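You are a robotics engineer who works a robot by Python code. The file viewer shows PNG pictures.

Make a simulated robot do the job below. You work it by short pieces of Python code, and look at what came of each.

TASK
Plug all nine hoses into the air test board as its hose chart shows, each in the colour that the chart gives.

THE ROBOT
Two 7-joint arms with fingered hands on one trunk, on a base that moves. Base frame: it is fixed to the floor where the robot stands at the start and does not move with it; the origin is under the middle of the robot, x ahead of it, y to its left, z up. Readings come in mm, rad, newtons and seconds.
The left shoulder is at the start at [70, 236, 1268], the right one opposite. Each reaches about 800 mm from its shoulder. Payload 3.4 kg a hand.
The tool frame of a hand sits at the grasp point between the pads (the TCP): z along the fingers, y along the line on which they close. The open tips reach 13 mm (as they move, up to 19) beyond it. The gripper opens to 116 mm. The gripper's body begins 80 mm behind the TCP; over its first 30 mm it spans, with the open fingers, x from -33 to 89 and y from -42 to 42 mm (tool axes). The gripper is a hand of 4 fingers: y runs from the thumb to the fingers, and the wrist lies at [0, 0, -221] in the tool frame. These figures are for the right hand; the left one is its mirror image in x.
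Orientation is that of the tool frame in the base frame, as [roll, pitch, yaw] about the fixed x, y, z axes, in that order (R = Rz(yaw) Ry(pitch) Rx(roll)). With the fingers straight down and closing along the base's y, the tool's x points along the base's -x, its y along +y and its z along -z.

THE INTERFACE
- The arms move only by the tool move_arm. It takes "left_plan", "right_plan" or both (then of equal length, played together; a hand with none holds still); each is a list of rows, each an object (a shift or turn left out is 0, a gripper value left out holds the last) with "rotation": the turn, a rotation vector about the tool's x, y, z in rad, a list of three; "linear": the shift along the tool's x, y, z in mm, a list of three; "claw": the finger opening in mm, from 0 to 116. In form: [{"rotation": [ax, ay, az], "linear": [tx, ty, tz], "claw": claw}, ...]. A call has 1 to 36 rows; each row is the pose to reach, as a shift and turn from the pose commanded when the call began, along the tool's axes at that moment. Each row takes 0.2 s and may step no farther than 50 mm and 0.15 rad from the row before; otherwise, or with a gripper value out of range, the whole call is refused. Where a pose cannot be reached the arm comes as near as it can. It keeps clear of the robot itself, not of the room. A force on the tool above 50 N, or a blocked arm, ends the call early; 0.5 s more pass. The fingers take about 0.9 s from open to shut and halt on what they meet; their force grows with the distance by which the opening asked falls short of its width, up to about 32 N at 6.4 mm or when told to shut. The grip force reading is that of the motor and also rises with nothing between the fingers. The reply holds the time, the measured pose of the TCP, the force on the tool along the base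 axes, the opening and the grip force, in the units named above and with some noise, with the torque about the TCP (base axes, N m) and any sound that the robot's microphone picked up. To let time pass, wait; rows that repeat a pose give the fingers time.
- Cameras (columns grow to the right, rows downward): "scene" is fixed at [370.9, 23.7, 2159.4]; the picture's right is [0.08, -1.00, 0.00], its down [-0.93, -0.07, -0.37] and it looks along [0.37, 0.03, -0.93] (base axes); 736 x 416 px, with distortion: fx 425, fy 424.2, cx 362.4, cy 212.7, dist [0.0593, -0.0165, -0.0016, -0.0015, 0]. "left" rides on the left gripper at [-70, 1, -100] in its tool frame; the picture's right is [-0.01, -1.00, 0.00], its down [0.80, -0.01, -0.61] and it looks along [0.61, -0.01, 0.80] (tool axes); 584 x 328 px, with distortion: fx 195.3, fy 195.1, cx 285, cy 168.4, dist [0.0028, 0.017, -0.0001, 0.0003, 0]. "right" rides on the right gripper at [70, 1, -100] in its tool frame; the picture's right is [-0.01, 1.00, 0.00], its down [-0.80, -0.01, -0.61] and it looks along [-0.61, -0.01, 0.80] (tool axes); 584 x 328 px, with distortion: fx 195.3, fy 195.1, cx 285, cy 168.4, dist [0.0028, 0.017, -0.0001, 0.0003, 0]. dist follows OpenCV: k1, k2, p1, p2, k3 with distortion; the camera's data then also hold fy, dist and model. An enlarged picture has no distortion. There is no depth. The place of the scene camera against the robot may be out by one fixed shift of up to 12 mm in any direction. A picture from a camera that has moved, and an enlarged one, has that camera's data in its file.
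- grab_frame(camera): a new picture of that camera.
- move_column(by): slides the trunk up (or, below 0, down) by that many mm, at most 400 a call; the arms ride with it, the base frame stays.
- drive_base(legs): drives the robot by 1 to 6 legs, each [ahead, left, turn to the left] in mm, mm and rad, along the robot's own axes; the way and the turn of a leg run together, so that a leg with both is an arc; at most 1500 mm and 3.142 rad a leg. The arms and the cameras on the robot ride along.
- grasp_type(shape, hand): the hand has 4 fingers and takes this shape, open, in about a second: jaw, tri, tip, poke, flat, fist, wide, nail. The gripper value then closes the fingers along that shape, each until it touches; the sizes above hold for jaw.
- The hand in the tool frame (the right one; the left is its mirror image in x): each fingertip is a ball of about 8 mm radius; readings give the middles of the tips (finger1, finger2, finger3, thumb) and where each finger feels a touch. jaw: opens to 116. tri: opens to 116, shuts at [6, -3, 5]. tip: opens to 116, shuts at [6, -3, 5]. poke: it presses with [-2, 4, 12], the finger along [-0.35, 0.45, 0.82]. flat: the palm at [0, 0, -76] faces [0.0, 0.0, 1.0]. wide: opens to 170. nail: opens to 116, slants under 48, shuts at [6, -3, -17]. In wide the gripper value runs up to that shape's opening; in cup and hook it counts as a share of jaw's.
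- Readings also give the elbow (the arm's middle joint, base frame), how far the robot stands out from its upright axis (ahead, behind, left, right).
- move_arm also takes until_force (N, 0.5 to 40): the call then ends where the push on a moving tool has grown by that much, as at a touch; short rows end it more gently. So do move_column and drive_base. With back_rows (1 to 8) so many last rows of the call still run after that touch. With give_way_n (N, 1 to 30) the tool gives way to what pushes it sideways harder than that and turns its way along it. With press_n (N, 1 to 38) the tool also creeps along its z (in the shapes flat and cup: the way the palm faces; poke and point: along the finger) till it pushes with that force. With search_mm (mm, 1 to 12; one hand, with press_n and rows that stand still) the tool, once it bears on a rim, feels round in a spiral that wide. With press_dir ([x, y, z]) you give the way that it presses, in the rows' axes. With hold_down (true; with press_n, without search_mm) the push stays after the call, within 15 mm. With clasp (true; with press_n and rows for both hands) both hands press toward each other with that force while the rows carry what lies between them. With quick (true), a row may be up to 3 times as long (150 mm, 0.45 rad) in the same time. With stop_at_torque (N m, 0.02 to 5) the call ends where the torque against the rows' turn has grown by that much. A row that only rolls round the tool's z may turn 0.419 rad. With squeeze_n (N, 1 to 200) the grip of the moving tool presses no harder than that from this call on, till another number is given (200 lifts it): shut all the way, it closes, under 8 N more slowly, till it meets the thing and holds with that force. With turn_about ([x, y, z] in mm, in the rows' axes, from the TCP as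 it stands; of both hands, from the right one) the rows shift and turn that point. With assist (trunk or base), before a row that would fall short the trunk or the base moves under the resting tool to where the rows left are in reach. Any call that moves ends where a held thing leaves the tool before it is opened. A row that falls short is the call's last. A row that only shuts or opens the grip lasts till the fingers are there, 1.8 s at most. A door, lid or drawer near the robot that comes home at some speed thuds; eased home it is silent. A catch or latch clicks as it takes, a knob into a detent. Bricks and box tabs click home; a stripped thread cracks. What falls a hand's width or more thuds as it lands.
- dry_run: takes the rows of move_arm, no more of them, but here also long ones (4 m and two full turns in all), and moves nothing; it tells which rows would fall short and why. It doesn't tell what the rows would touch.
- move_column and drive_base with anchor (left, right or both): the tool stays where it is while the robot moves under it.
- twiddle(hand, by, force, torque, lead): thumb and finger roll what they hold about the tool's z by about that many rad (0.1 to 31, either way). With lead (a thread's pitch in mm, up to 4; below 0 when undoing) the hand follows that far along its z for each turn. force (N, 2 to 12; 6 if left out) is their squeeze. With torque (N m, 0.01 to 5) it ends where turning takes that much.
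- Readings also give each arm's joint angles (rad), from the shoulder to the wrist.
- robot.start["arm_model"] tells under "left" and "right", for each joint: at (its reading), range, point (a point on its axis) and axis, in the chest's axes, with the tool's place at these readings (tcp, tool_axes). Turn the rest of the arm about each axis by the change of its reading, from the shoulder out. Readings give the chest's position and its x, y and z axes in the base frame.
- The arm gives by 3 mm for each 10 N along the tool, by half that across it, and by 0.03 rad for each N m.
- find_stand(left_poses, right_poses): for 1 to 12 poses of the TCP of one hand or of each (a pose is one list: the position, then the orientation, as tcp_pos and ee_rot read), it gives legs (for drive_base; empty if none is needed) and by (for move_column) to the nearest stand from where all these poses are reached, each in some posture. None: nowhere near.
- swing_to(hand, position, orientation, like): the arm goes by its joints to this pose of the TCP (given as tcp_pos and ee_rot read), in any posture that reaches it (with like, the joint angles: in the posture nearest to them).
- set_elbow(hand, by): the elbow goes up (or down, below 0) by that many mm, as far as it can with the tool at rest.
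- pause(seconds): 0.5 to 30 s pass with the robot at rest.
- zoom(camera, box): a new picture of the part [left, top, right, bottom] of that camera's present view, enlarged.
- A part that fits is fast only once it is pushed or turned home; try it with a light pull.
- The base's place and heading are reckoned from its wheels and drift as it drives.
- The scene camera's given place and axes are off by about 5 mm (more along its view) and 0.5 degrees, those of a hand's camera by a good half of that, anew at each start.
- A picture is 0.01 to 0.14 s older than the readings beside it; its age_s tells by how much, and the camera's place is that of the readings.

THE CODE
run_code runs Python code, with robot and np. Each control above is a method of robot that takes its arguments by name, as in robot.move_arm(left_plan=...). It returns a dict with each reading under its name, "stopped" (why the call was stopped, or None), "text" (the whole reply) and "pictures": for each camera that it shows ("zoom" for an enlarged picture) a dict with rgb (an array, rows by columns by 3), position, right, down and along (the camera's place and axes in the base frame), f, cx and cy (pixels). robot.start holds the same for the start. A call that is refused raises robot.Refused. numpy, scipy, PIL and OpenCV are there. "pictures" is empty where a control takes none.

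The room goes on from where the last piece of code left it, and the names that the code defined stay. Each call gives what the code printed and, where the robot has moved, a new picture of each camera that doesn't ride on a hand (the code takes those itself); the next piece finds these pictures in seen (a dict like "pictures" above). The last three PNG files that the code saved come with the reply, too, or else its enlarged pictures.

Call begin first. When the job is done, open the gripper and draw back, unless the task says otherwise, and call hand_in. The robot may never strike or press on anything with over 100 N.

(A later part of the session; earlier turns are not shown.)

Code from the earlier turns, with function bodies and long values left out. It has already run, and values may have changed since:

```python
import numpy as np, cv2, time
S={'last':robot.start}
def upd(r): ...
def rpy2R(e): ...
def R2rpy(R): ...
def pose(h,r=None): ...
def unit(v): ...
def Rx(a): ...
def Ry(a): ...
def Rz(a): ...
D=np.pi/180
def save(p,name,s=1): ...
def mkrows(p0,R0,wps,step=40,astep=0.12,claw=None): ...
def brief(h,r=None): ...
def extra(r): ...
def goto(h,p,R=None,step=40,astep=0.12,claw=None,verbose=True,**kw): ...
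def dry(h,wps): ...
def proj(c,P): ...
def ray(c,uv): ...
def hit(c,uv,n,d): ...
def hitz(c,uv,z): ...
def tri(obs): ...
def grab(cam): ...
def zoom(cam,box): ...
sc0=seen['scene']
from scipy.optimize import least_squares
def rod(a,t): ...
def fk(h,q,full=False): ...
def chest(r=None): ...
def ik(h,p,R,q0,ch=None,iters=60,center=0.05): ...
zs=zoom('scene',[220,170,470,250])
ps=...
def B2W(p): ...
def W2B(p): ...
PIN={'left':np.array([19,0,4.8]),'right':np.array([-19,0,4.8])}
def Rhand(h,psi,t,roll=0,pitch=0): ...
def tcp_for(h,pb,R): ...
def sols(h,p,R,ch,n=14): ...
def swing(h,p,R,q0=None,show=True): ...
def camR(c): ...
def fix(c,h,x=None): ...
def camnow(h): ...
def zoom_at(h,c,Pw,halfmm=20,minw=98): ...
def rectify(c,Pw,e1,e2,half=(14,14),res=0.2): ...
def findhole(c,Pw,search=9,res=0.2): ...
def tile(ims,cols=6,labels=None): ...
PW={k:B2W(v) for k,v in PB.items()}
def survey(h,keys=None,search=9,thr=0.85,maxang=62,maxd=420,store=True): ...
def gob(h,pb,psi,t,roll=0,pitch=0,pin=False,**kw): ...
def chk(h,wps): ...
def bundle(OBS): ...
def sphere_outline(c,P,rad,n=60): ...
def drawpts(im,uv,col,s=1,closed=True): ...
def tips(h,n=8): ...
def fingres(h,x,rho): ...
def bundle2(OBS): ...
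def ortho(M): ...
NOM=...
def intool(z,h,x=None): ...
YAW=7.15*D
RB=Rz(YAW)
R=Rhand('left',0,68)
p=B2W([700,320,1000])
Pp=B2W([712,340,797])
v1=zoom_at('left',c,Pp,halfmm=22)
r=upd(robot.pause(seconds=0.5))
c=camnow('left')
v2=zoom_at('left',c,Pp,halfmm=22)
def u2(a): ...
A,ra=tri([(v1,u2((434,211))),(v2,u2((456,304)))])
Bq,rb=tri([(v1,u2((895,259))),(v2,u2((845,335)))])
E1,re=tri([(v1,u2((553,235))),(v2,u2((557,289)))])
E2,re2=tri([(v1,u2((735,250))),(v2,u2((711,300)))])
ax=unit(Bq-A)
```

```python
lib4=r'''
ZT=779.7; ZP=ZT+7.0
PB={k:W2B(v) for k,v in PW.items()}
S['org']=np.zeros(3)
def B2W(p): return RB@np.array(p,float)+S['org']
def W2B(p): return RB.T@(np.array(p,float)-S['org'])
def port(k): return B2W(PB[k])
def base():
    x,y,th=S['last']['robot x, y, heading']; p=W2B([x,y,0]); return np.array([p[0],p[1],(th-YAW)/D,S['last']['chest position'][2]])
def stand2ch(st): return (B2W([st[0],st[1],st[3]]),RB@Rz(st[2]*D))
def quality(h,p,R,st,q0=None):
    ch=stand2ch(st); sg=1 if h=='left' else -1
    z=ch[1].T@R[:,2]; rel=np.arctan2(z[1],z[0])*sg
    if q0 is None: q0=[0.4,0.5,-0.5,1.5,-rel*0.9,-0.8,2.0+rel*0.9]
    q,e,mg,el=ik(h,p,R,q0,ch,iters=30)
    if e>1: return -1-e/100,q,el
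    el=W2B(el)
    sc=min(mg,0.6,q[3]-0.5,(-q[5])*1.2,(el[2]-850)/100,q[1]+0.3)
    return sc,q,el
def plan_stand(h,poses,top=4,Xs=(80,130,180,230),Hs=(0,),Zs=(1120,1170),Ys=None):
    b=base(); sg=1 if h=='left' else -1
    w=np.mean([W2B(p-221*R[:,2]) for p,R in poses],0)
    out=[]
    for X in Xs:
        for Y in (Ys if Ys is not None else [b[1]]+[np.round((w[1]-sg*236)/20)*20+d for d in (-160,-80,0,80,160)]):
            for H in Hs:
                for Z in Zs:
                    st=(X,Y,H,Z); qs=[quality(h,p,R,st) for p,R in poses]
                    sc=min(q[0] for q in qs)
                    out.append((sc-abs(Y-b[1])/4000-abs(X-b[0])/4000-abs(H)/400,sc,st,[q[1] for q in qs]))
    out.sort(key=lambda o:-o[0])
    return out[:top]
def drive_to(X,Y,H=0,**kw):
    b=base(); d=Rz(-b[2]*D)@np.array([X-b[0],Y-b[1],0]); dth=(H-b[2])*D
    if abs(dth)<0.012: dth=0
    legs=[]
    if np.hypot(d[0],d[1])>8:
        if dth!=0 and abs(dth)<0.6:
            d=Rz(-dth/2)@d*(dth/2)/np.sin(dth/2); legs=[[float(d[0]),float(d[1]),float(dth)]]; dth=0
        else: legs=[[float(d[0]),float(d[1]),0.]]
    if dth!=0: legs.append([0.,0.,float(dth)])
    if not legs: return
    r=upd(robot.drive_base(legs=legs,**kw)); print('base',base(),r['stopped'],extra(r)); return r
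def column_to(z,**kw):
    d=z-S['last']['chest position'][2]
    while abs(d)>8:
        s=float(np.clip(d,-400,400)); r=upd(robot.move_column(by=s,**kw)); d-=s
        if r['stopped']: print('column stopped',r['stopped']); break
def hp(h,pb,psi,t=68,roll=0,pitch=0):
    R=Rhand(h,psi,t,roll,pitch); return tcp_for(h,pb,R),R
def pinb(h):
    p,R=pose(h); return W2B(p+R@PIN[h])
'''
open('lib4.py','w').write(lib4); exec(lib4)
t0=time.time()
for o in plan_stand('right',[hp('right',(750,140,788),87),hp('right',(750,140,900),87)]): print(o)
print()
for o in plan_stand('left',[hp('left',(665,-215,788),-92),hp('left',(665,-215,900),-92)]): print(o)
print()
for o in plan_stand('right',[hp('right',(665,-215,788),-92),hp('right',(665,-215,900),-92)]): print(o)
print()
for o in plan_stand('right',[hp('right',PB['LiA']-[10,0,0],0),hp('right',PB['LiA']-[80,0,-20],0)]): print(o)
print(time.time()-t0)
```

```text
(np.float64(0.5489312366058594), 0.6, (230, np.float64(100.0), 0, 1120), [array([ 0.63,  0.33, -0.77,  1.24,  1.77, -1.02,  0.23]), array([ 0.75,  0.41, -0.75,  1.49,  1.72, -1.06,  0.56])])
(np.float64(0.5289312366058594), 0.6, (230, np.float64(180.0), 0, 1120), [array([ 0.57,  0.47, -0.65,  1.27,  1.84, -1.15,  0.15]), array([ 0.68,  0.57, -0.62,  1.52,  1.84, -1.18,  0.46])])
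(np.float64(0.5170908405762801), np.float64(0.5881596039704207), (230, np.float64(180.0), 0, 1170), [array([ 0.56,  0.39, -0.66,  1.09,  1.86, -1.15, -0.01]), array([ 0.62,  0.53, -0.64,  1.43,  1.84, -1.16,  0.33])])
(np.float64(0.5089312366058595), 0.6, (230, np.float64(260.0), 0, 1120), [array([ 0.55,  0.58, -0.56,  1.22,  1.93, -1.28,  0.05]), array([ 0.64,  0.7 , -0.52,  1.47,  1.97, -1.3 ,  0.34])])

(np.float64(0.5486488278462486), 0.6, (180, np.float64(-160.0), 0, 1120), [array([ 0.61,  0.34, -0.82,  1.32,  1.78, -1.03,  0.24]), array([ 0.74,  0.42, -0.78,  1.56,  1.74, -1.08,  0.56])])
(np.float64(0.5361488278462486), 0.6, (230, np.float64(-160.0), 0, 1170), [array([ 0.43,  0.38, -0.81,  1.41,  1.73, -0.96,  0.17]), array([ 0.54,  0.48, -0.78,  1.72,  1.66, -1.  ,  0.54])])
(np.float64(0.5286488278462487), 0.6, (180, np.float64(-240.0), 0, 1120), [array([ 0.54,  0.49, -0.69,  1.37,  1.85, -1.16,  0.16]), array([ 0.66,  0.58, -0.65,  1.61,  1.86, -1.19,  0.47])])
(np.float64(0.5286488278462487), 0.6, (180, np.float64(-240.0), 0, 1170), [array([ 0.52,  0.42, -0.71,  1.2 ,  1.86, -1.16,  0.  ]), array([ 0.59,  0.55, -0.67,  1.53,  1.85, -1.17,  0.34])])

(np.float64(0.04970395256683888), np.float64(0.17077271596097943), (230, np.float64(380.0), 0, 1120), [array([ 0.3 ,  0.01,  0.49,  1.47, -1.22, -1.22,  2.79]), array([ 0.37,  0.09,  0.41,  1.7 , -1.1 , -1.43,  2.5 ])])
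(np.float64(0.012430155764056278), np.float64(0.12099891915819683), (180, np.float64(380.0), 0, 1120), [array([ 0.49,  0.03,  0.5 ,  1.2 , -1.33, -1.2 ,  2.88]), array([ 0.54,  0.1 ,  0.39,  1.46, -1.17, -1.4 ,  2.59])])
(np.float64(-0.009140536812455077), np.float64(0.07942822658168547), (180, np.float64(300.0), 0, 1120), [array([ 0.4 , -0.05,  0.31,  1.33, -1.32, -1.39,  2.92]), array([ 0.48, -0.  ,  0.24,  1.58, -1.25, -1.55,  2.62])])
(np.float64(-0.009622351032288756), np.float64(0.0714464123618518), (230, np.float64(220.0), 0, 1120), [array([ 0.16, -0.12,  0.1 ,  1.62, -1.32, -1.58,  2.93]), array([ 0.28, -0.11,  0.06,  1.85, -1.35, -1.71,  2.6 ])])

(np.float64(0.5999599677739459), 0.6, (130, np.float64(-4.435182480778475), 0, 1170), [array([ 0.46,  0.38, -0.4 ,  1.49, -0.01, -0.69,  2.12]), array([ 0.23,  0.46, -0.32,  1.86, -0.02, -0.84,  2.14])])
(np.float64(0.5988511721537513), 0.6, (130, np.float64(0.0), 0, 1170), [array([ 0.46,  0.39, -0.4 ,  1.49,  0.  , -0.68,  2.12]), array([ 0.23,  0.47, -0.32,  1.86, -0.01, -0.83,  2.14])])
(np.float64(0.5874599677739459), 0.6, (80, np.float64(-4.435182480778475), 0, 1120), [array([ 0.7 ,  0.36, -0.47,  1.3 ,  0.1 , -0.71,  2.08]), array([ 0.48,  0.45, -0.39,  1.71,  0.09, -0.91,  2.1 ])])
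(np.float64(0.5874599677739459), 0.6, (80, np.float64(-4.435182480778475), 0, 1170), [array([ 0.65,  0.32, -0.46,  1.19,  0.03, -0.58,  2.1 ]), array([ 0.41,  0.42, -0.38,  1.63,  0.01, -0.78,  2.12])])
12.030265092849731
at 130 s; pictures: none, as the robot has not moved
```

```python
def f_(x):
    c=fix(zs,'left',x); out=[]
    for k in ps: out+=list(proj(c,port(k))[0]-(np.array(ps[k])-0.5)/2)
    out+=list(proj(c,A)[0]-u2((110,796)))+list(proj(c,Bq)[0]-u2((186,799)))
    return np.r_[out,x[:3]/15,x[3:]/0.02]
sf=least_squares(f_,np.zeros(6),x_scale='jac'); print(sf.x[:3],sf.x[3:]/D,np.abs(sf.fun[:-6]).max(),sf.fun[:-6].std())
_c=fix(zs,'left',sf.x); SCB=(W2B(_c['position']),RB.T@camR(_c))
lib5=r'''
def scfix(c):
    d=dict(c); d['position']=B2W(SCB[0]); d['right'],d['down'],d['along']=(RB@SCB[1]).T; return d
def scene(box=None):
    return scfix(zoom('scene',box) if box is not None else grab('scene'))
def scene_at(pb,half=45):
    return scfix(zoom_at('scene',scfix(sc0),B2W(pb),halfmm=half,minw=123))
def topview(c,ctr,half,res,z=None):
    # picture up = +X (board), right = -Y
    return rectify(c,B2W([ctr[0],ctr[1],ZP if z is None else z]),RB@np.array([0,-1.,0]),RB@np.array([-1.,0,0]),half,res)
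def gridtop(im,ctr,half,res,step=100):
    im=im.copy()
    for X in range(int(np.ceil((ctr[0]-half[1])/step))*step,int(ctr[0]+half[1])+1,step):
        v=int((ctr[0]+half[1]-X)/res); cv2.line(im,(0,v),(14,v),(255,255,0),1); cv2.putText(im,str(X),(16,v+4),0,0.4,(255,255,0),1)
        for Y in range(int(np.ceil((ctr[1]-half[0])/step))*step,int(ctr[1]+half[0])+1,step):
            u=int((ctr[1]+half[0]-Y)/res); cv2.drawMarker(im,(u,v),(255,120,0),0,5,1)
    for Y in range(int(np.ceil((ctr[1]-half[0])/step))*step,int(ctr[1]+half[0])+1,step):
        u=int((ctr[1]+half[0]-Y)/res); cv2.putText(im,str(Y),(u-12,im.shape[0]-4),0,0.4,(255,255,0),1)
    return im
def tablemap(name='map.png'):
    a=scene([140,195,372,390]); b=scene([340,185,572,380])
    ctr=(660,0); half=(630,270); res=1.0
    ia=topview(a,ctr,half,res); ib=topview(b,ctr,half,res); m=ia.shape[1]//2
    im=np.hstack([ia[:,:m],ib[:,m:]]); save(gridtop(im,ctr,half,res),name); return im
# plug model: s = distance from the tip
_a=np.linspace(0,2*np.pi,28,endpoint=False)
def plug_parts(tip,ax,up,hexroll=0):
    e1=unit(np.cross(ax,up)); e2=np.cross(e1,ax)
    def ring(s,r,a=_a): return tip-ax*s+r*(np.outer(np.cos(a),e1)+np.outer(np.sin(a),e2))
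    h6=np.arange(6)*np.pi/3+hexroll
    return [np.vstack([ring(0,1.8),ring(1.3,3.0),ring(11.5,3.0)]),np.vstack([ring(11.5,7.9,h6),ring(27.3,7.9,h6)]),np.vstack([ring(27.3,6.9),ring(37.3,6.9),ring(41.5,4.1)])]
def plug_hulls(c,tip,ax,up,hexroll=0):
    return [cv2.convexHull(proj(c,P).astype(np.float32),clockwise=False)[:,0] for P in plug_parts(tip,ax,up,hexroll)]
def hull_samples(H,n):
    Q=np.vstack([H,H[:1]]); seg=np.diff(Q,axis=0); L=np.hypot(*seg.T)+1e-9; cs=np.r_[0,np.cumsum(L)]
    t=(np.arange(n)+0.5)/n*cs[-1]; i=np.clip(np.searchsorted(cs,t)-1,0,len(L)-1)
    P=Q[i]+seg[i]*((t-cs[i])/L[i])[:,None]; N=np.stack([seg[i,1],-seg[i,0]],1)/L[i][:,None]
    N*=np.sign(((P-H.mean(0))*N).sum(1))[:,None]
    return P,N
def inside(H,P,m=0.5):
    seg=np.roll(H,-1,0)-H; L=np.hypot(*seg.T)+1e-9; N=np.stack([seg[:,1],-seg[:,0]],1)/L[:,None]
    N*=np.sign(((H+seg/2-H.mean(0))*N).sum(1))[:,None]
    return (((P[:,None]-H[None])*N[None]).sum(2)<m).all(1)
def samp(im,P): return cv2.remap(im,P[:,0].astype(np.float32)[None],P[:,1].astype(np.float32)[None],cv2.INTER_LINEAR,borderMode=cv2.BORDER_REPLICATE)[0]
def colmask(rgb,col):
    a=np.asarray(rgb).astype(np.float32); R_,G_,B_=a[...,0],a[...,1],a[...,2]
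    if col=='blue': return (B_-R_>45)&(B_-G_>22)
    if col=='red': return (R_-G_>50)&(R_-B_>50)
    return (a.max(2)<75)&(G_-R_<12)
def fingermask(rgb):
    a=np.asarray(rgb).astype(np.float32); return (a[...,1]-a[...,0]>14)&(np.abs(a[...,2]-a[...,1])<22)
def edge_score(im,c,tip,ax,up,hexroll,dl,occ=None,w=(1.3,0.6,1.0)):
    Hs=plug_hulls(c,tip,ax,up,hexroll); tot=0
    for i,H in enumerate(Hs):
        P,N=hull_samples(H,48); ok=np.ones(len(P),bool)
        for j,H2 in enumerate(Hs):
            if j<i or (j==1 and i==0): ok&=~inside(H2,P,-0.8) if i==2 else (~inside(H2,P,-0.8) if i==0 else ok)
        if i==1: ok&=~inside(Hs[2],P,-0.8)
        g=np.linalg.norm(samp(im,P+N*dl)-samp(im,P-N*dl),axis=1); g=np.tanh(g/70)
        if occ is not None:
            o=samp(occ,P-N*dl)>0.5; g=np.where(o,0.15,g)
        tot+=w[i]*g[ok].mean() if ok.any() else 0
    return tot/sum(w)
def drawplug(c,tip,ax,up,hexroll=0,s=1,im=None):
    if im is None:
        im=np.ascontiguousarray(c['rgb']).copy()
        if s!=1: im=cv2.resize(im,None,fx=s,fy=s,interpolation=cv2.INTER_CUBIC)
    for H in plug_hulls(c,tip,ax,up,hexroll): drawpts(im,H,(0,255,0),s)
    return im
from scipy.optimize import minimize
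SP=21.5   # pinch place, from the tip
def tplug(x):
    ax=RB@np.array([np.cos(x[2]*D),np.sin(x[2]*D),0]); return B2W([x[0],x[1],ZP])+ax*SP,ax,np.array([0,0,1.])
def fit_table(c,guess,col,search=14,asearch=20):
    res=0.4; half=(search+32,search+32); g0=np.array(guess,float)
    tv=topview(c,g0[:2],half,res); m=colmask(tv,col).astype(np.uint8)
    k=cv2.getStructuringElement(cv2.MORPH_ELLIPSE,(int(8/res)|1,)*2); mo=cv2.morphologyEx(cv2.morphologyEx(m,cv2.MORPH_CLOSE,np.ones((7,7),np.uint8)),cv2.MORPH_OPEN,k)
    n,lab,st,cen=cv2.connectedComponentsWithStats(mo)
    exp=g0[:2]-12.5*np.array([np.cos(g0[2]*D),np.sin(g0[2]*D)]); boot=exp
    cs=[np.array([g0[0]+half[1]-v*res,g0[1]+half[0]-u*res]) for (u,v),s_ in zip(cen[1:],st[1:]) if 70<s_[4]*res*res<420]
    if cs:
        b=min(cs,key=lambda p:np.linalg.norm(p-exp))
        if np.linalg.norm(b-exp)<search*1.5: boot=b
    pxmm=c['f']/((B2W([g0[0],g0[1],ZP])-c['position'])@c['along']); rgb=np.asarray(c['rgb']).astype(np.float32)
    occ=cv2.blur(fingermask(rgb).astype(np.float32),(5,5))
    def mk(sig):
        im=cv2.GaussianBlur(rgb,(0,0),max(sig*pxmm,0.6)); dl=max(1.3*sig*pxmm,1.0)
        return lambda x:-edge_score(im,c,*tplug(x),0,dl,occ)
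    f1=mk(0.7); cand=[]
    for a in np.arange(-asearch,asearch+1,5)+g0[2]:
        for ds in (-2,0,2):
            x=np.r_[boot+(12.5+ds)*np.array([np.cos(a*D),np.sin(a*D)]),a]; cand.append((f1(x),x))
    cand.sort(key=lambda o:o[0]); best=None; f2=mk(0.25)
    for _,x in cand[:3]:
        for f,st_ in ((f1,1.2),(f2,0.4)):
            o=minimize(f,x,method='Nelder-Mead',options=dict(initial_simplex=np.vstack([x,x+np.diag([st_,st_,3*st_])]),xatol=0.05,fatol=1e-3,maxfev=120)); x=o.x
        if best is None or o.fun<best[0]: best=(o.fun,x)
    return best[1],-best[0],drawplug(c,*tplug(best[1]))
'''
open('lib5.py','w').write(lib5); exec(lib5)
t0=time.time()
x1,s1,im1=fit_table(v1,(718,340,90),'blue'); x2,s2_,im2=fit_table(v2,(718,340,90),'blue'); print(x1,s1,x2,s2_,time.time()-t0)
z=scene_at((752,140,ZP)); x3,s3,im3=fit_table(z,(752,140,87),'blue'); print(x3,s3)
save(tile([im1,im2,cv2.resize(im3,(584,330))],2),'a.png'); tablemap();
```

```text
[-2.03  1.95 16.96] [ 0.29  0.3  -0.01] 1.7080605879340567 0.48071356968191736
[725.09 332.36  80.15] 0.437377393245697 [724.15 332.78  83.92] 0.5771812796592712 2.531458616256714
[753.55 137.56  82.99] 0.580247163772583
at 130 s; pictures: a.png, map.png
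```

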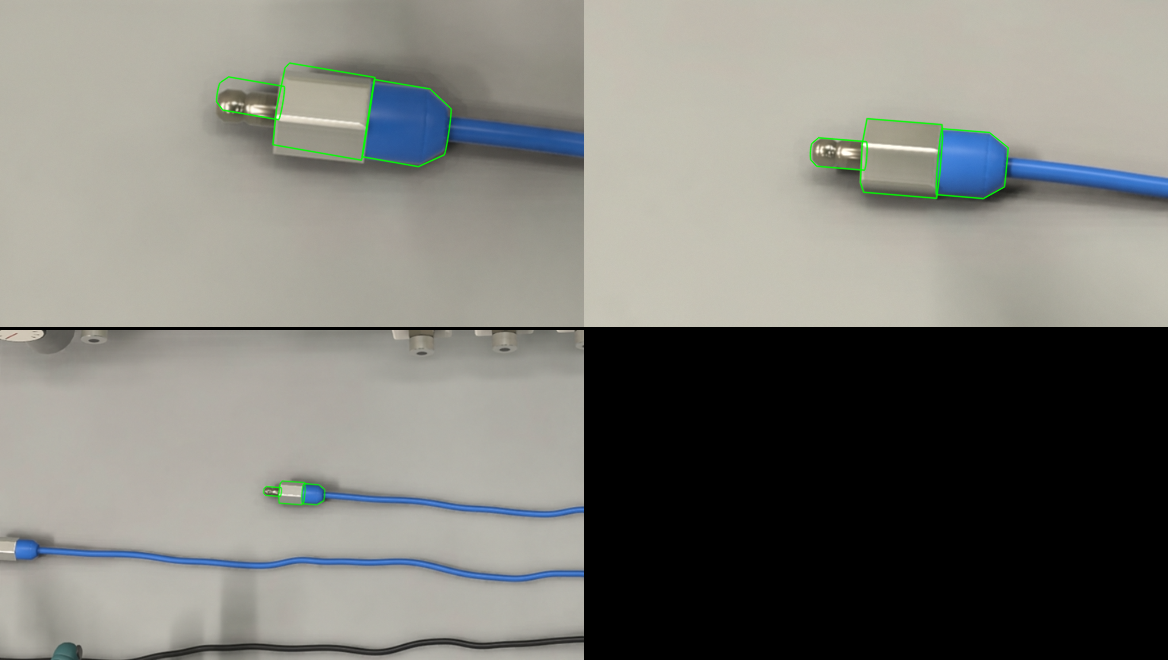

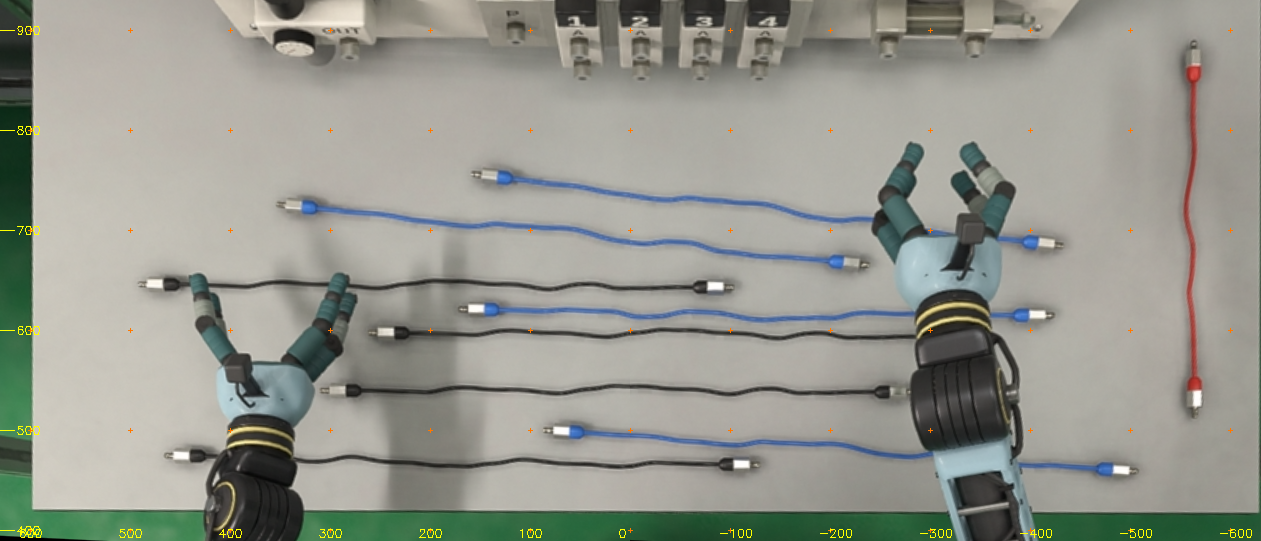

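```python
lib6=r'''
def rel2b(p):
    b=base(); return np.array([b[0],b[1],b[3]])+Rz(b[2]*D)@np.array(p,float)
def park(h,rel=(500,400,-160),psi=0,claw=None,verbose=False):
    sg=1 if h=='left' else -1; b=base()
    return gob(h,rel2b([rel[0],rel[1]*sg,rel[2]]),b[2]+psi*sg,62,claw=claw,verbose=verbose)
def qs(h): 
    r=S['last']; print('   q',r[h+'_joint angles'],'elbow',W2B(r[h+'_elbow']),'pin',pinb(h))
def settle(t=0.5): return upd(robot.pause(seconds=t))
def claw(h,w,n=1,**kw): return upd(robot.move_arm(**{h+'_plan':[{'claw':float(w)}]*n},**kw))
def gop(h,pb,psi,t=68,roll=0,pitch=0,**kw): return gob(h,pb,psi,t,roll,pitch,pin=True,**kw)
def relmove(h,db,n=None,hold=0,step=10,**kw):
    p,R=pose(h); d=R.T@(RB@np.array(db,float)); n=n or max(1,int(np.ceil(np.linalg.norm(d)/step)))
    rows=[{'linear':[float(v) for v in d*(i+1)/n]} for i in range(n)]; rows+=[rows[-1]]*hold
    return upd(robot.move_arm(**{h+'_plan':rows},**kw))
def Fb(h,r=None): return RB.T@np.array((r or S['last'])[h+'_ft_force'])
def fit_table(c,guess,col,search=14,asearch=20):
    res=0.4; half=(search+32,search+32); g0=np.array(guess,float)
    tv=topview(c,g0[:2],half,res); m=colmask(tv,col).astype(np.uint8)
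    k=cv2.getStructuringElement(cv2.MORPH_ELLIPSE,(int(8/res)|1,)*2); mo=cv2.morphologyEx(cv2.morphologyEx(m,cv2.MORPH_CLOSE,np.ones((7,7),np.uint8)),cv2.MORPH_OPEN,k)
    n,lab,st,cen=cv2.connectedComponentsWithStats(mo)
    exp=g0[:2]-12.5*np.array([np.cos(g0[2]*D),np.sin(g0[2]*D)]); boot=exp
    cs=[np.array([g0[0]+half[1]-v*res,g0[1]+half[0]-u*res]) for (u,v),s_ in zip(cen[1:],st[1:]) if 70<s_[4]*res*res<420]
    if cs:
        b=min(cs,key=lambda p:np.linalg.norm(p-exp))
        if np.linalg.norm(b-exp)<search*1.5: boot=b
    pxmm=c['f']/((B2W([g0[0],g0[1],ZP])-c['position'])@c['along']); rgb=np.asarray(c['rgb']).astype(np.float32)
    occ=cv2.blur(fingermask(rgb).astype(np.float32),(5,5))
    def X(y): return np.r_[y[:2]+12.5*np.array([np.cos(y[2]*D),np.sin(y[2]*D)]),y[2]]
    def mk(sig):
        im=cv2.GaussianBlur(rgb,(0,0),max(sig*pxmm,0.6)); dl=max(1.3*sig*pxmm,1.0)
        return lambda y:-edge_score(im,c,*tplug(X(y)),0,dl,occ)
    def opt(f,y,st_,n=100):
        o=minimize(f,y,method='Nelder-Mead',options=dict(initial_simplex=np.vstack([y,y+np.diag([st_,st_,3*st_])]),xatol=0.05,fatol=1e-3,maxfev=n)); return o.fun,o.x
    f1=mk(0.6); f2=mk(0.22); cand=[]
    for a in np.arange(-asearch,asearch+1,4)+g0[2]:
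        for ds in (-4,-2,0,2,4):
            y=np.r_[boot+ds*np.array([np.cos(a*D),np.sin(a*D)]),a]; cand.append((f1(y),y))
    cand.sort(key=lambda o:o[0])
    y=min([opt(f1,y,1.2) for _,y in cand[:2]],key=lambda o:o[0])[1]
    v,y=opt(f2,y,0.4)
    c2=sorted([(f2(y+[0,0,da]),y+[0,0,da]) for da in np.arange(-9,9.1,1.0)],key=lambda o:o[0])
    v,y=min([(v,y)]+[opt(f2,yy,0.3) for _,yy in c2[:3]],key=lambda o:o[0])
    return X(y),-v,drawplug(c,*tplug(X(y)))
'''
open('lib6.py','w').write(lib6); exec(lib6)
print(fit_table(v1,(718,340,90),'blue')[:2])
r=gob('left',(620,335,950),0,62,verbose=False)
park('left'); qs('left'); park('right',(500,280,-160)); qs('right')
drive_to(230,100); column_to(1130)
pl=x3
print(chk('right',[hp('right',(pl[0]-20,pl[1],900),pl[2])]))
r=gop('right',(pl[0]-20,pl[1],900),pl[2],claw=34); qs('right')
```

```text
(array([724.25, 332.61,  83.97]), np.float64(0.4271395206451416))
   q [-0.757, 1.098, 0.723, 2.302, 0.742, -0.745, 2.15] elbow [ 142.55  485.63 1076.9 ] pin [625.18 395.74 991.67]
   q [-0.084, 0.56, 0.086, 2.47, 0.311, -1.264, 1.969] elbow [ 202.97 -388.08  935.7 ] pin [ 625.09 -285.34  990.77]
base [ 233.35  100.74   -0.56 1170.1 ] None 
(True, 'every row is in reach')
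right t 141.1 pos [708.6 231.1 919.2] rpy [179.9 -68.1  90.2] F [0.4, 0.7, -0.6] gap 34.3 gf 0.0 stop None
   err [-2.12  0.64 -0.21] ang 0.1 right joints allow a turn about the tool's z of: [2.269, -3.665]
   q [0.546, 0.363, -0.576, 1.672, 1.496, -1.101, 0.672] elbow [ 457.22 -216.39  918.8 ] pin [731.54 138.48 899.78]
at 141 s; pictures: scene
```

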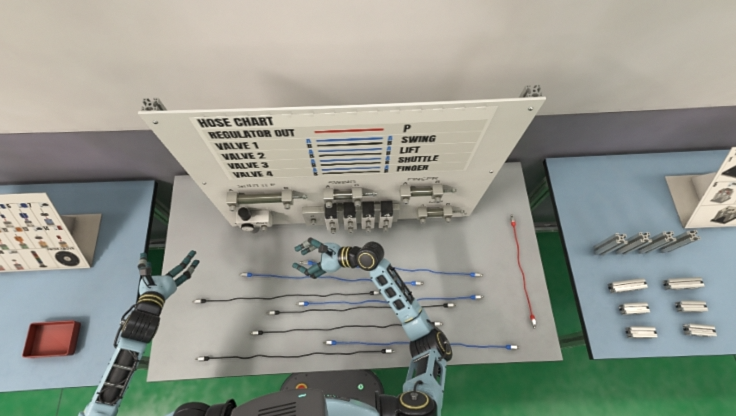

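```python
print(chk('left',[(B2W((630,250,870)),Rhand('left',-25,80))]))
r=gob('left',(630,250,870),-25,80); qs('left')
def dirv(psi): return np.array([np.cos(psi*D),np.sin(psi*D),0])
r=gop('right',np.r_[pl[:2],ZP+45]-22*dirv(pl[2]),pl[2]); qs('right'); settle()
c=camnow('right'); z=zoom_at('right',c,B2W([pl[0],pl[1],ZP]),halfmm=28)
x,sc_,im=fit_table(z,pl,'blue'); print(x,sc_)
cl=camnow('left'); zl=zoom_at('left',cl,np.array([B2W([pl[0],pl[1]+20,ZP]),B2W([pl[0]-30,pl[1]-230,900])]),halfmm=40)
save(tile([im,c['rgb'],cl['rgb'],zl['rgb']],2),'a.png')
```

```text
(True, 'every row is in reach')
left t 143.5 pos [593.5 326.6 869.6] rpy [179.1  80.1 161.3] F [-1.5, 0.2, 0.7] gap 115.8 gf 0.1 stop None
   err [-0.48  0.13 -0.4 ] ang 0.2 left joints allow a turn about the tool's z of: [6.283, -2.618]
   q [-0.777, 0.545, -0.127, 2.438, -0.052, -0.168, 1.906] elbow [159.96 477.4  941.6 ] pin [630.88 249.62 850.06]
right t 145.2 pos [732.7 212.5 852.7] rpy [179.9 -68.1  90.8] F [-0.6, 0.1, 0.8] gap 34.3 gf 0.0 stop None
   err [2.08 1.55 1.59] ang 0.5 right joints allow a turn about the tool's z of: [2.618, -3.316]
   q [0.515, 0.33, -0.557, 1.442, 1.573, -1.107, 0.403] elbow [ 452.73 -211.19  909.3 ] pin [753.17 117.04 833.28]
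[755.73 140.53  83.12] 0.5394219756126404
at 146 s; pictures: scene, a.png
```

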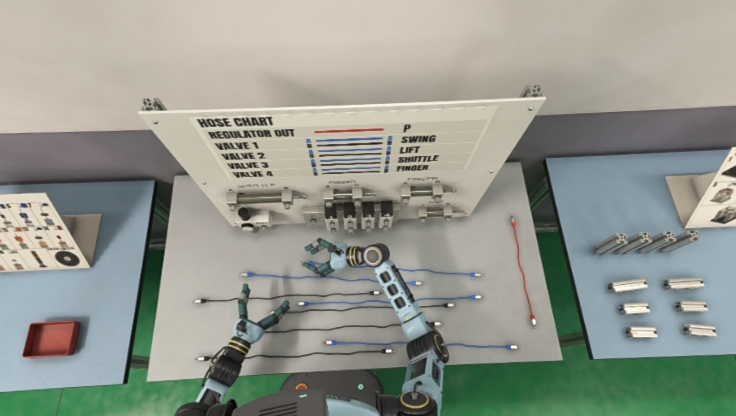

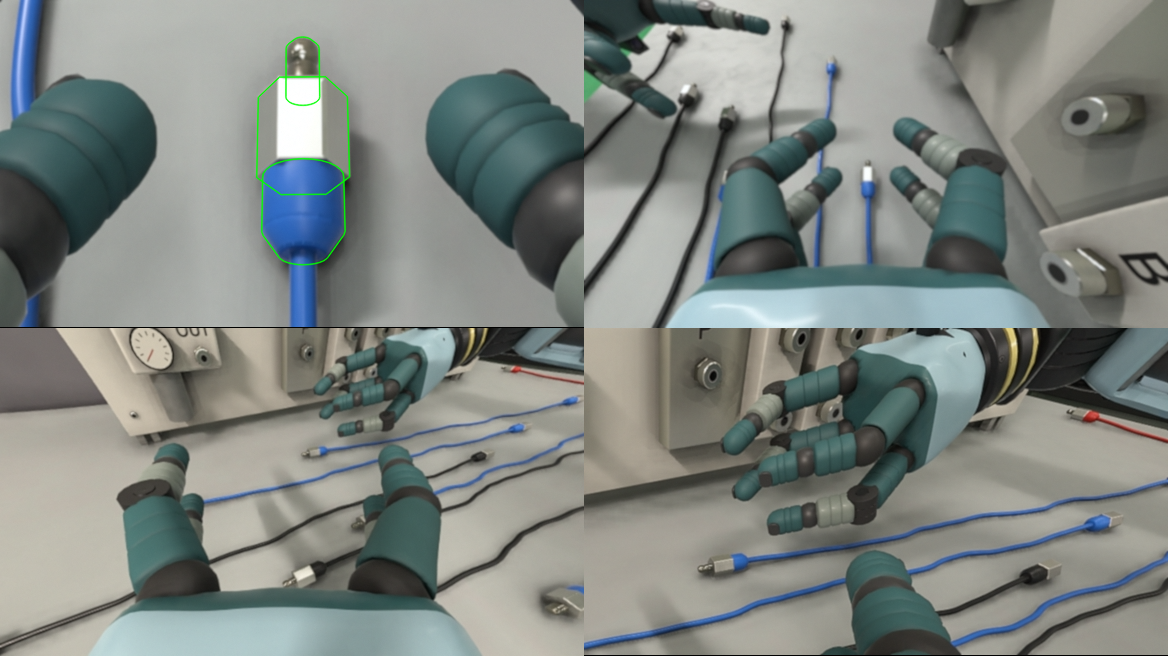

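```python
lib7=r'''
def campose(h,c):
    raw=c['raw']; R=camR(raw)@NOM[h][1].T; return np.array(raw['position'])-R@NOM[h][0],R
def rgo(h,cur,p,R,step=15,astep=0.08,hold=1,claw=None,**kw):
    rows=mkrows(cur[0],cur[1],[(p,R)],step,astep,claw); rows+=[rows[-1]]*hold
    return upd(robot.move_arm(**{h+'_plan':rows},**kw))
def lookplug(h,guess,col,search=10,asearch=12):
    c=camnow(h); z=zoom_at(h,c,B2W([guess[0],guess[1],ZP]),halfmm=28)
    x,sc_,im=fit_table(z,guess,col,search,asearch); return x,sc_,im,campose(h,z)
'''
open('lib7.py','w').write(lib7); exec(lib7)
cur=campose('right',z)
r=rgo('right',cur,*hp('right',np.r_[x[:2],ZP+16],x[2])); settle()
x,sc_,im,cur=lookplug('right',x,'blue'); print(x,sc_,W2B(cur[0]+cur[1]@PIN['right']))
r=rgo('right',cur,*hp('right',np.r_[x[:2],ZP+7],x[2]),until_force=4); print(r['stopped'],pinb('right'))
r=relmove('right',[0,0,-10],step=0.6,until_force=2.5); print(r['text'])
settle(); print(pinb('right'),Fb('right'))
cl=camnow('left'); zl=zoom_at('left',cl,np.array([B2W([pl[0],pl[1]+20,ZP]),B2W([pl[0]-30,pl[1]-130,850])]),halfmm=30)
c=camnow('right'); z=zoom_at('right',c,B2W([x[0],x[1],ZP]),halfmm=28)
save(tile([im,z['rgb'],cl['rgb'],zl['rgb']],2),'a.png')
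```

```text
[755.93 140.32  83.14] 0.5491989850997925 [754.9  140.19 802.59]
None [755.03 137.35 793.88]
t: 151.2
left_tcp_pos: [593.5, 327.0, 869.9]
left_ee_rot: [3.128, 1.396, 2.815]
left_ft_force: [-0.2, 0.5, 0.9]
left_ft_torque: [-0.02, -0.02, 0.02]
left_finger_gap: 115.8
left_gripper_force: 0.1
left_shape: jaw
left_fingertips: [[-18.7, 65.9, 5.5], [19.1, 66.5, 4.2], [18.9, -65.6, 4.1], [-18.1, -66.5, 4.7]]
left_joint angles: [-0.777, 0.548, -0.126, 2.438, -0.049, -0.168, 1.908]
left_elbow: [100.3, 490.9, 942.8]
right_tcp_pos: [733.3, 232.5, 808.1]
right_ee_rot: [-3.136, -1.188, 1.569]
right_ft_force: [0.8, 0.3, -0.2]
right_ft_torque: [0.03, 0.0, 0.0]
right_finger_gap: 34.5
right_gripper_force: 0.0
right_shape: jaw
right_fingertips: [[19.3, 24.5, 3.6], [-19.1, 25.0, 4.1], [-18.4, -25.4, 4.1], [17.7, -24.9, 5.5]]
right_joint angles: [0.506, 0.243, -0.583, 1.285, 1.564, -1.059, 0.278]
right_elbow: [469.6, -129.6, 906.2]
right joints allow a turn about the tool's z of: [2.618, -3.142]
trunk travel left (down, up): [-635.0, 305.0]
robot x, y, heading: [219.0, 129.0, 0.115]
stands out: [582.0, 263.0, 446.0, 359.0]
chest position: [220.4, 130.7, 1128.5]
chest axes: [[0.993, 0.1178, -0.0015], [-0.1178, 0.993, -0.0005], [0.0014, 0.0006, 1.0]]
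stopped in row 13 (right hand): the force on the tool changed by as much as was asked; the commanded pose now lies on the row's line, as far along as the tool got
[756.15 136.6  788.88] [0.87 0.5  0.9 ]
at 152 s; pictures: scene, a.png
```

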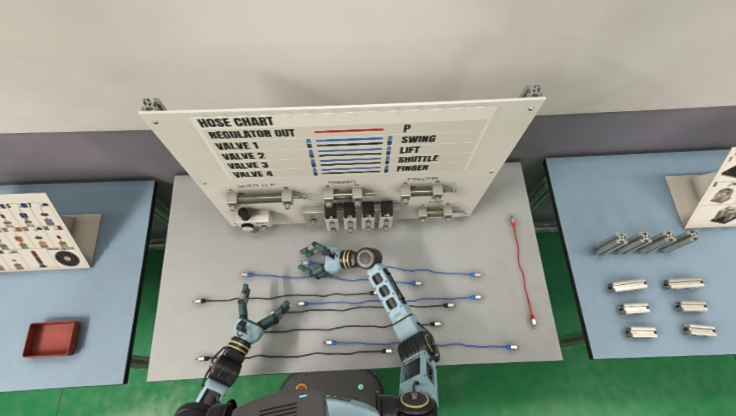

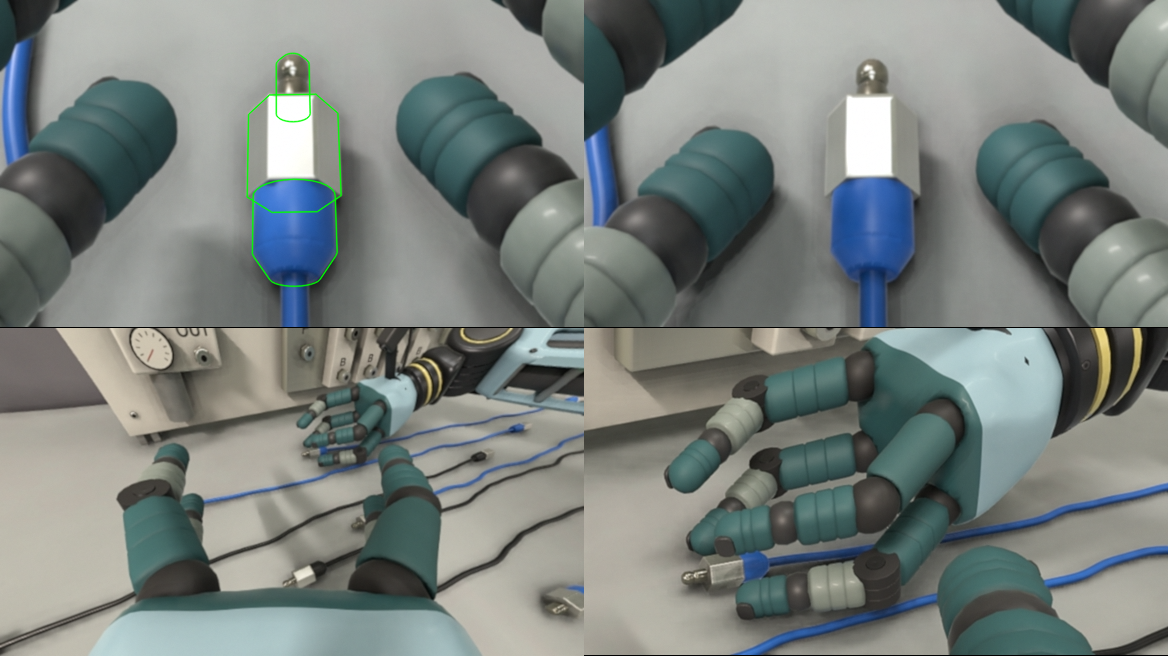

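```python
r=upd(robot.move_arm(right_plan=[{'claw':22},{'claw':18},{'claw':14},{'claw':10},{'claw':7},{'claw':7},{'claw':7}]))
print(r['right_finger_gap'],r['right_gripper_force'],r['right_fingertips'],Fb('right'),extra(r))
BOX=[236,120,334,175+0]
def handzoom(h): return zoom(h,[225,135,345,202.4])
za=handzoom('right'); zb=zoom_at('left',cl,B2W([x[0],x[1],ZP+12]),halfmm=30)
r=relmove('right',[0,0,25],step=5,hold=2); print(r['right_finger_gap'],r['right_gripper_force'],r['right_fingertips'],Fb('right'),extra(r))
zc=handzoom('right'); zd=zoom_at('left',cl,B2W([x[0],x[1],ZP+12]),halfmm=30)
save(tile([za['rgb'],zb['rgb'],zc['rgb'],zd['rgb']],2),'a.png')
```

```text
15.7 32.2 [[19.3, 2.8, -2.2], [-18.4, 7.2, 2.1], [-18.6, -9.1, 1.4], [19.4, -7.0, -0.1]] [-0.34 -1.07 11.7 ] left_mean force: [0.03, -0.04, 0.01] | right_mean force: [-1.18, -0.58, 10.21] | right_touch: [-, [-21.7, 4.6, 4.9], [-21.6, -7.5, 5.4], -] | right joints allow a turn about the tool's z of: [2.618, -3.142]
15.6 32.0 [[19.3, 2.8, -2.2], [-18.4, 7.2, 2.1], [-18.6, -9.1, 1.4], [19.4, -7.0, -0.1]] [-0.48 -0.64 -0.7 ] left_mean force: [-0.09, 0.23, 0.13] | right_mean force: [0.26, -0.11, 0.27] | right_touch: [-, [-22.2, 6.3, 6.7], [-22.1, -7.8, 6.8], -] | right joints allow a turn about the tool's z of: [2.618, -3.316]
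at 167 s; pictures: scene, a.png
```

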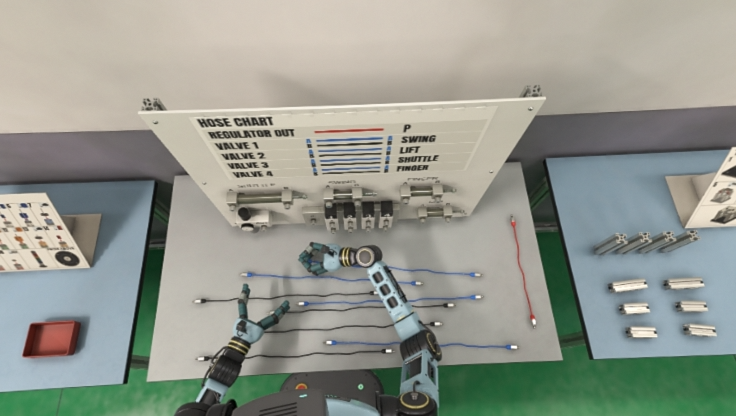

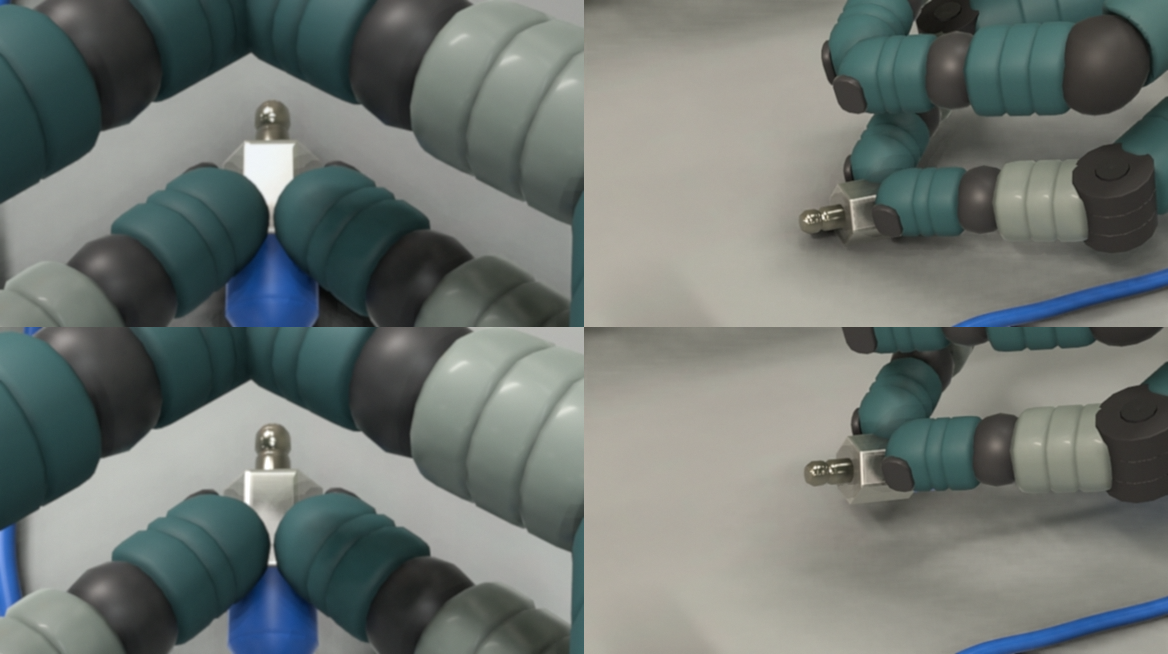

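```python
r=relmove('right',[-15,0,75],step=10,hold=2); print(r['right_finger_gap'],r['right_gripper_force'],r['right_fingertips'],Fb('right'),extra(r)); print(pinb('right'))
r=gob('left',(640,270,880),-40,92); qs('left'); settle()
cl=camnow('left'); pp=B2W(pinb('right'))
zd=zoom_at('left',cl,pp,halfmm=25); zc=handzoom('right')
save(zd,'a.png',2); save(tile([zc['rgb'],cl['rgb']],2),'b.png')
```

```text
15.6 31.6 [[19.3, 2.8, -2.2], [-18.4, 7.2, 2.1], [-18.6, -9.1, 1.4], [19.4, -7.0, -0.1]] [ 0.67 -0.29  0.1 ] left_mean force: [0.15, -0.04, -0.32] | right_mean force: [-0.14, -0.52, 0.52] | right_touch: [-, [-21.5, 6.4, 6.9], [-22.1, -7.3, 6.5], -] | right joints allow a turn about the tool's z of: [2.443, -3.491]
[740.72 138.23 886.18]
left t 173.0 pos [600.8 347.5 878.9] rpy [  0.7  87.9 -32. ] F [-0.8, 0.4, -0.8] gap 115.8 gf 0.1 stop None
   err [-0.62 -0.06 -1.1 ] ang 0.1 right_touch: [-, [-22.2, 6.3, 6.3], [-21.9, -8.1, 6.6], -] | left joints allow a turn about the tool's z of: [6.109, -1.745]
   q [-0.689, 0.869, -0.08, 2.201, 0.096, 0.333, 2.044] elbow [212.95 545.44 974.  ] pin [643.59 266.51 860.08]
at 175 s; pictures: scene, a.png, b.png
```

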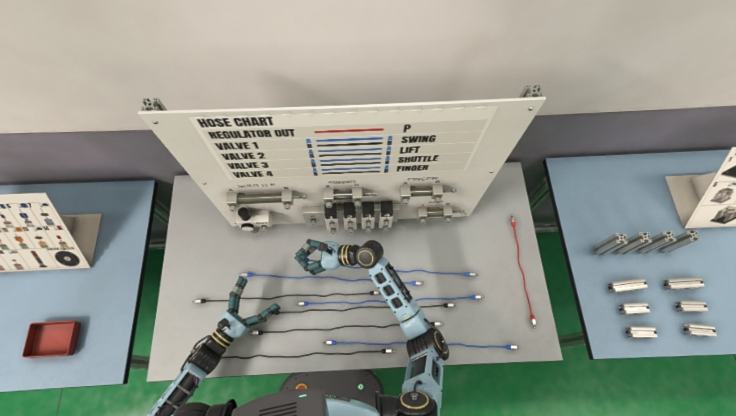

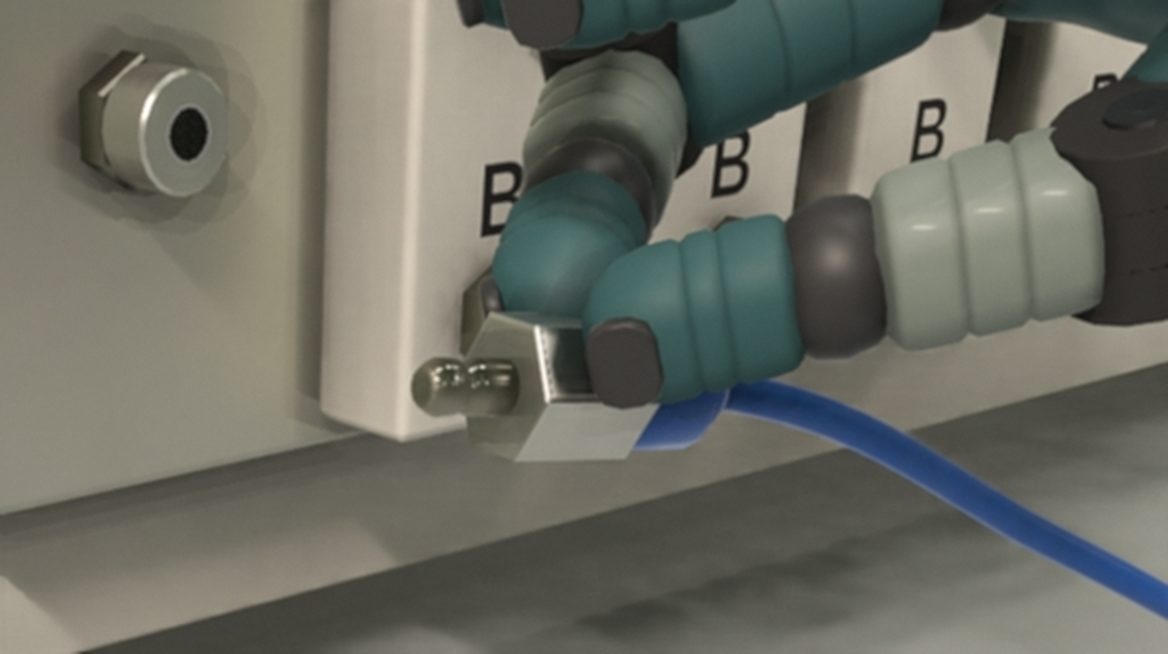

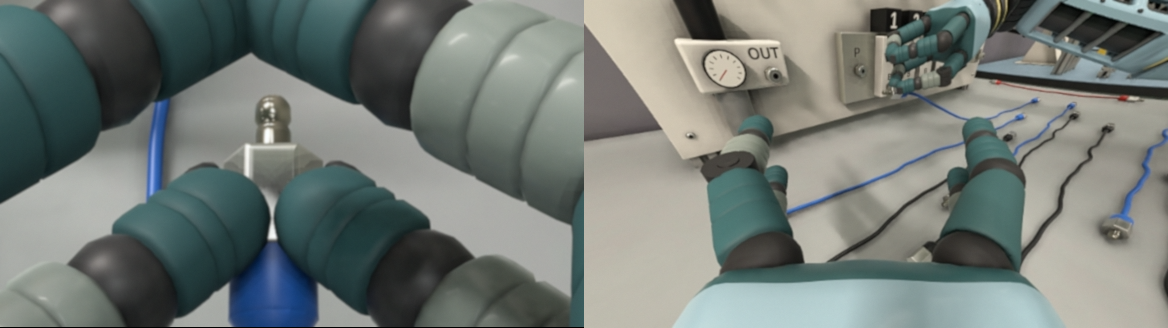

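```python
cur=campose('right',fix(zc,'right')); zcf=fix(zc,'right')
Rp=Rhand('right',0,68); 
def inhand(h,cur,P,t=68):
    # (along, left, up) from the nominal pinch
    M=(RB.T@Rhand(h,0,t)); return M@(cur[1].T@(P-cur[0])-PIN[h])
T,rr=tri([(zd,u2((436,386))),(zcf,(267,110))]); print('ball of tip',inhand('right',cur,T),rr)
o,v=ray(zd,u2((728,398))); 
for t in np.arange(150,300,0.25):
    P=o+v*t; q=inhand('right',cur,P)
    if abs(q[1]-inhand('right',cur,T)[1])<0.15: print('boot end',q,np.linalg.norm(P-T))
for t in S['last']['right_fingertips']: print(inhand('right',cur,cur[0]+cur[1]@np.array(t)))
print([k for k in S['last'] if 'touch' in k],inhand('right',cur,cur[0]+cur[1]@np.array([-22,7,6.5])))
r=settle(5); print(r['right_fingertips'],r['right_finger_gap'],extra(r))
zc2=handzoom('right'); zd2=zoom_at('left',cl,pp,halfmm=25)
save(tile([zc['rgb'],zc2['rgb'],zd['rgb'],zd2['rgb']],2),'b.png')
```

```text
ball of tip [19.51  0.83 -3.25] [1.13, 1.13]
boot end [-21.43   0.81  -9.08] 41.34841916887729
[ 7.86 -2.8  38.13]
[-2.28 -7.2   1.57]
[-3.    9.1   1.65]
[ 9.84  7.   37.44]
['right_touch'] [ 0.45 -7.   -3.42]
[[19.3, 2.8, -2.2], [-18.4, 7.2, 2.1], [-18.6, -9.1, 1.4], [19.4, -7.0, -0.1]] 15.6 left_mean force: [0.1, -0.16, 0.02] | right_mean force: [0.04, -0.07, -0.07] | right_touch: [-, [-21.6, 6.0, 6.7], [-21.6, -8.2, 8.0], -]
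at 184 s; pictures: scene, b.png
```

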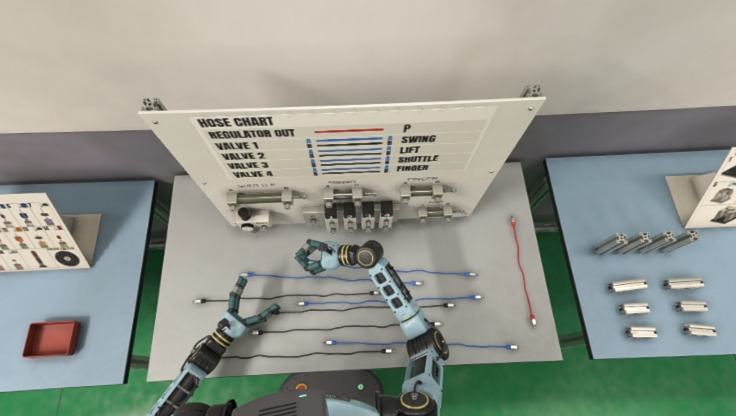

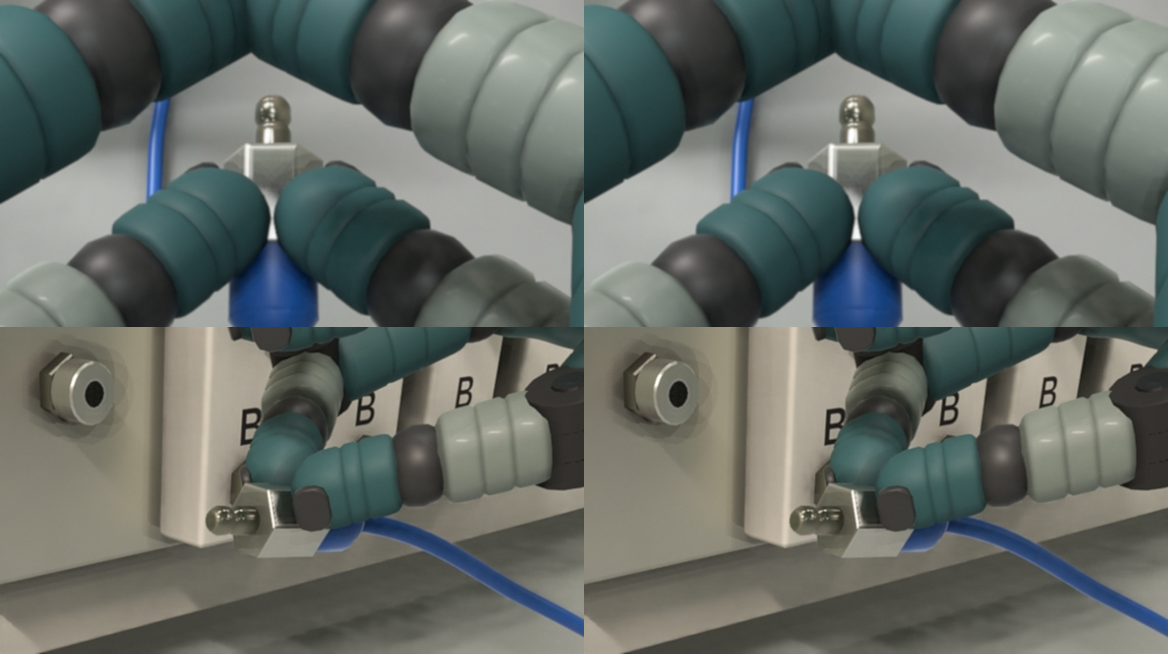

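```python
def handzoom(h): return zoom(h,[215,140,355,218.6])
zh=handzoom('right'); zhf=fix(zh,'right')
lib8=r'''
DIM=dict(rt=1.7,st=1.2,rs=3.0,h0=11.5,h1=27.3,rh=8.0,rb=6.95,c0=37.3,L=41.5,re=4.1)
_a2=np.linspace(0,2*np.pi,48,endpoint=False)
def plug_parts(tip,ax,up,hexroll=0):
    d=DIM; e1=unit(np.cross(ax,up)); e2=np.cross(e1,ax)
    def ring(s,r,a=_a2): return tip-ax*s+r*(np.outer(np.cos(a),e1)+np.outer(np.sin(a),e2))
    h6=np.arange(6)*np.pi/3+hexroll
    return [np.vstack([ring(0,d['rt']),ring(d['st'],d['rs']),ring(d['h0'],d['rs'])]),np.vstack([ring(d['h0'],d['rh'],h6),ring(d['h1'],d['rh'],h6)]),np.vstack([ring(d['h1'],d['rb']),ring(d['c0'],d['rb']),ring(d['L'],d['re'])])]
def handframe(h,t=68):
    return (RB.T@Rhand(h,0,t)).T     # columns: along, left, up in tool axes
def hplug(h,x):
    # x: a,y,u of the plug's pinch place (SP from the tip), yaw, pitch, hexroll (deg); result in tool axes
    M=handframe(h); ax=M@(Rz(x[3]*D)@Ry(-x[4]*D)@np.array([1.,0,0]))
    return PIN[h]+M@np.array(x[:3])+ax*SP,ax,M[:,2],x[5]*D
def w_plug(h,cur,x):
    tip,ax,up,hr=hplug(h,x); return cur[0]+cur[1]@tip,cur[1]@ax,cur[1]@up,hr
'''
open('lib8.py','w').write(lib8); exec(lib8)
ct=intool(zh,'right')
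xh=[0.8,0.8,-5.9,0,8,0]
im=drawplug(ct,*hplug('right',xh),s=2)
im2=drawplug(zd2,*w_plug('right',campose('right',zhf),xh),s=2)
save(np.vstack([im,im2]),'a.png')
```

```text
at 186 s; pictures: a.png
```

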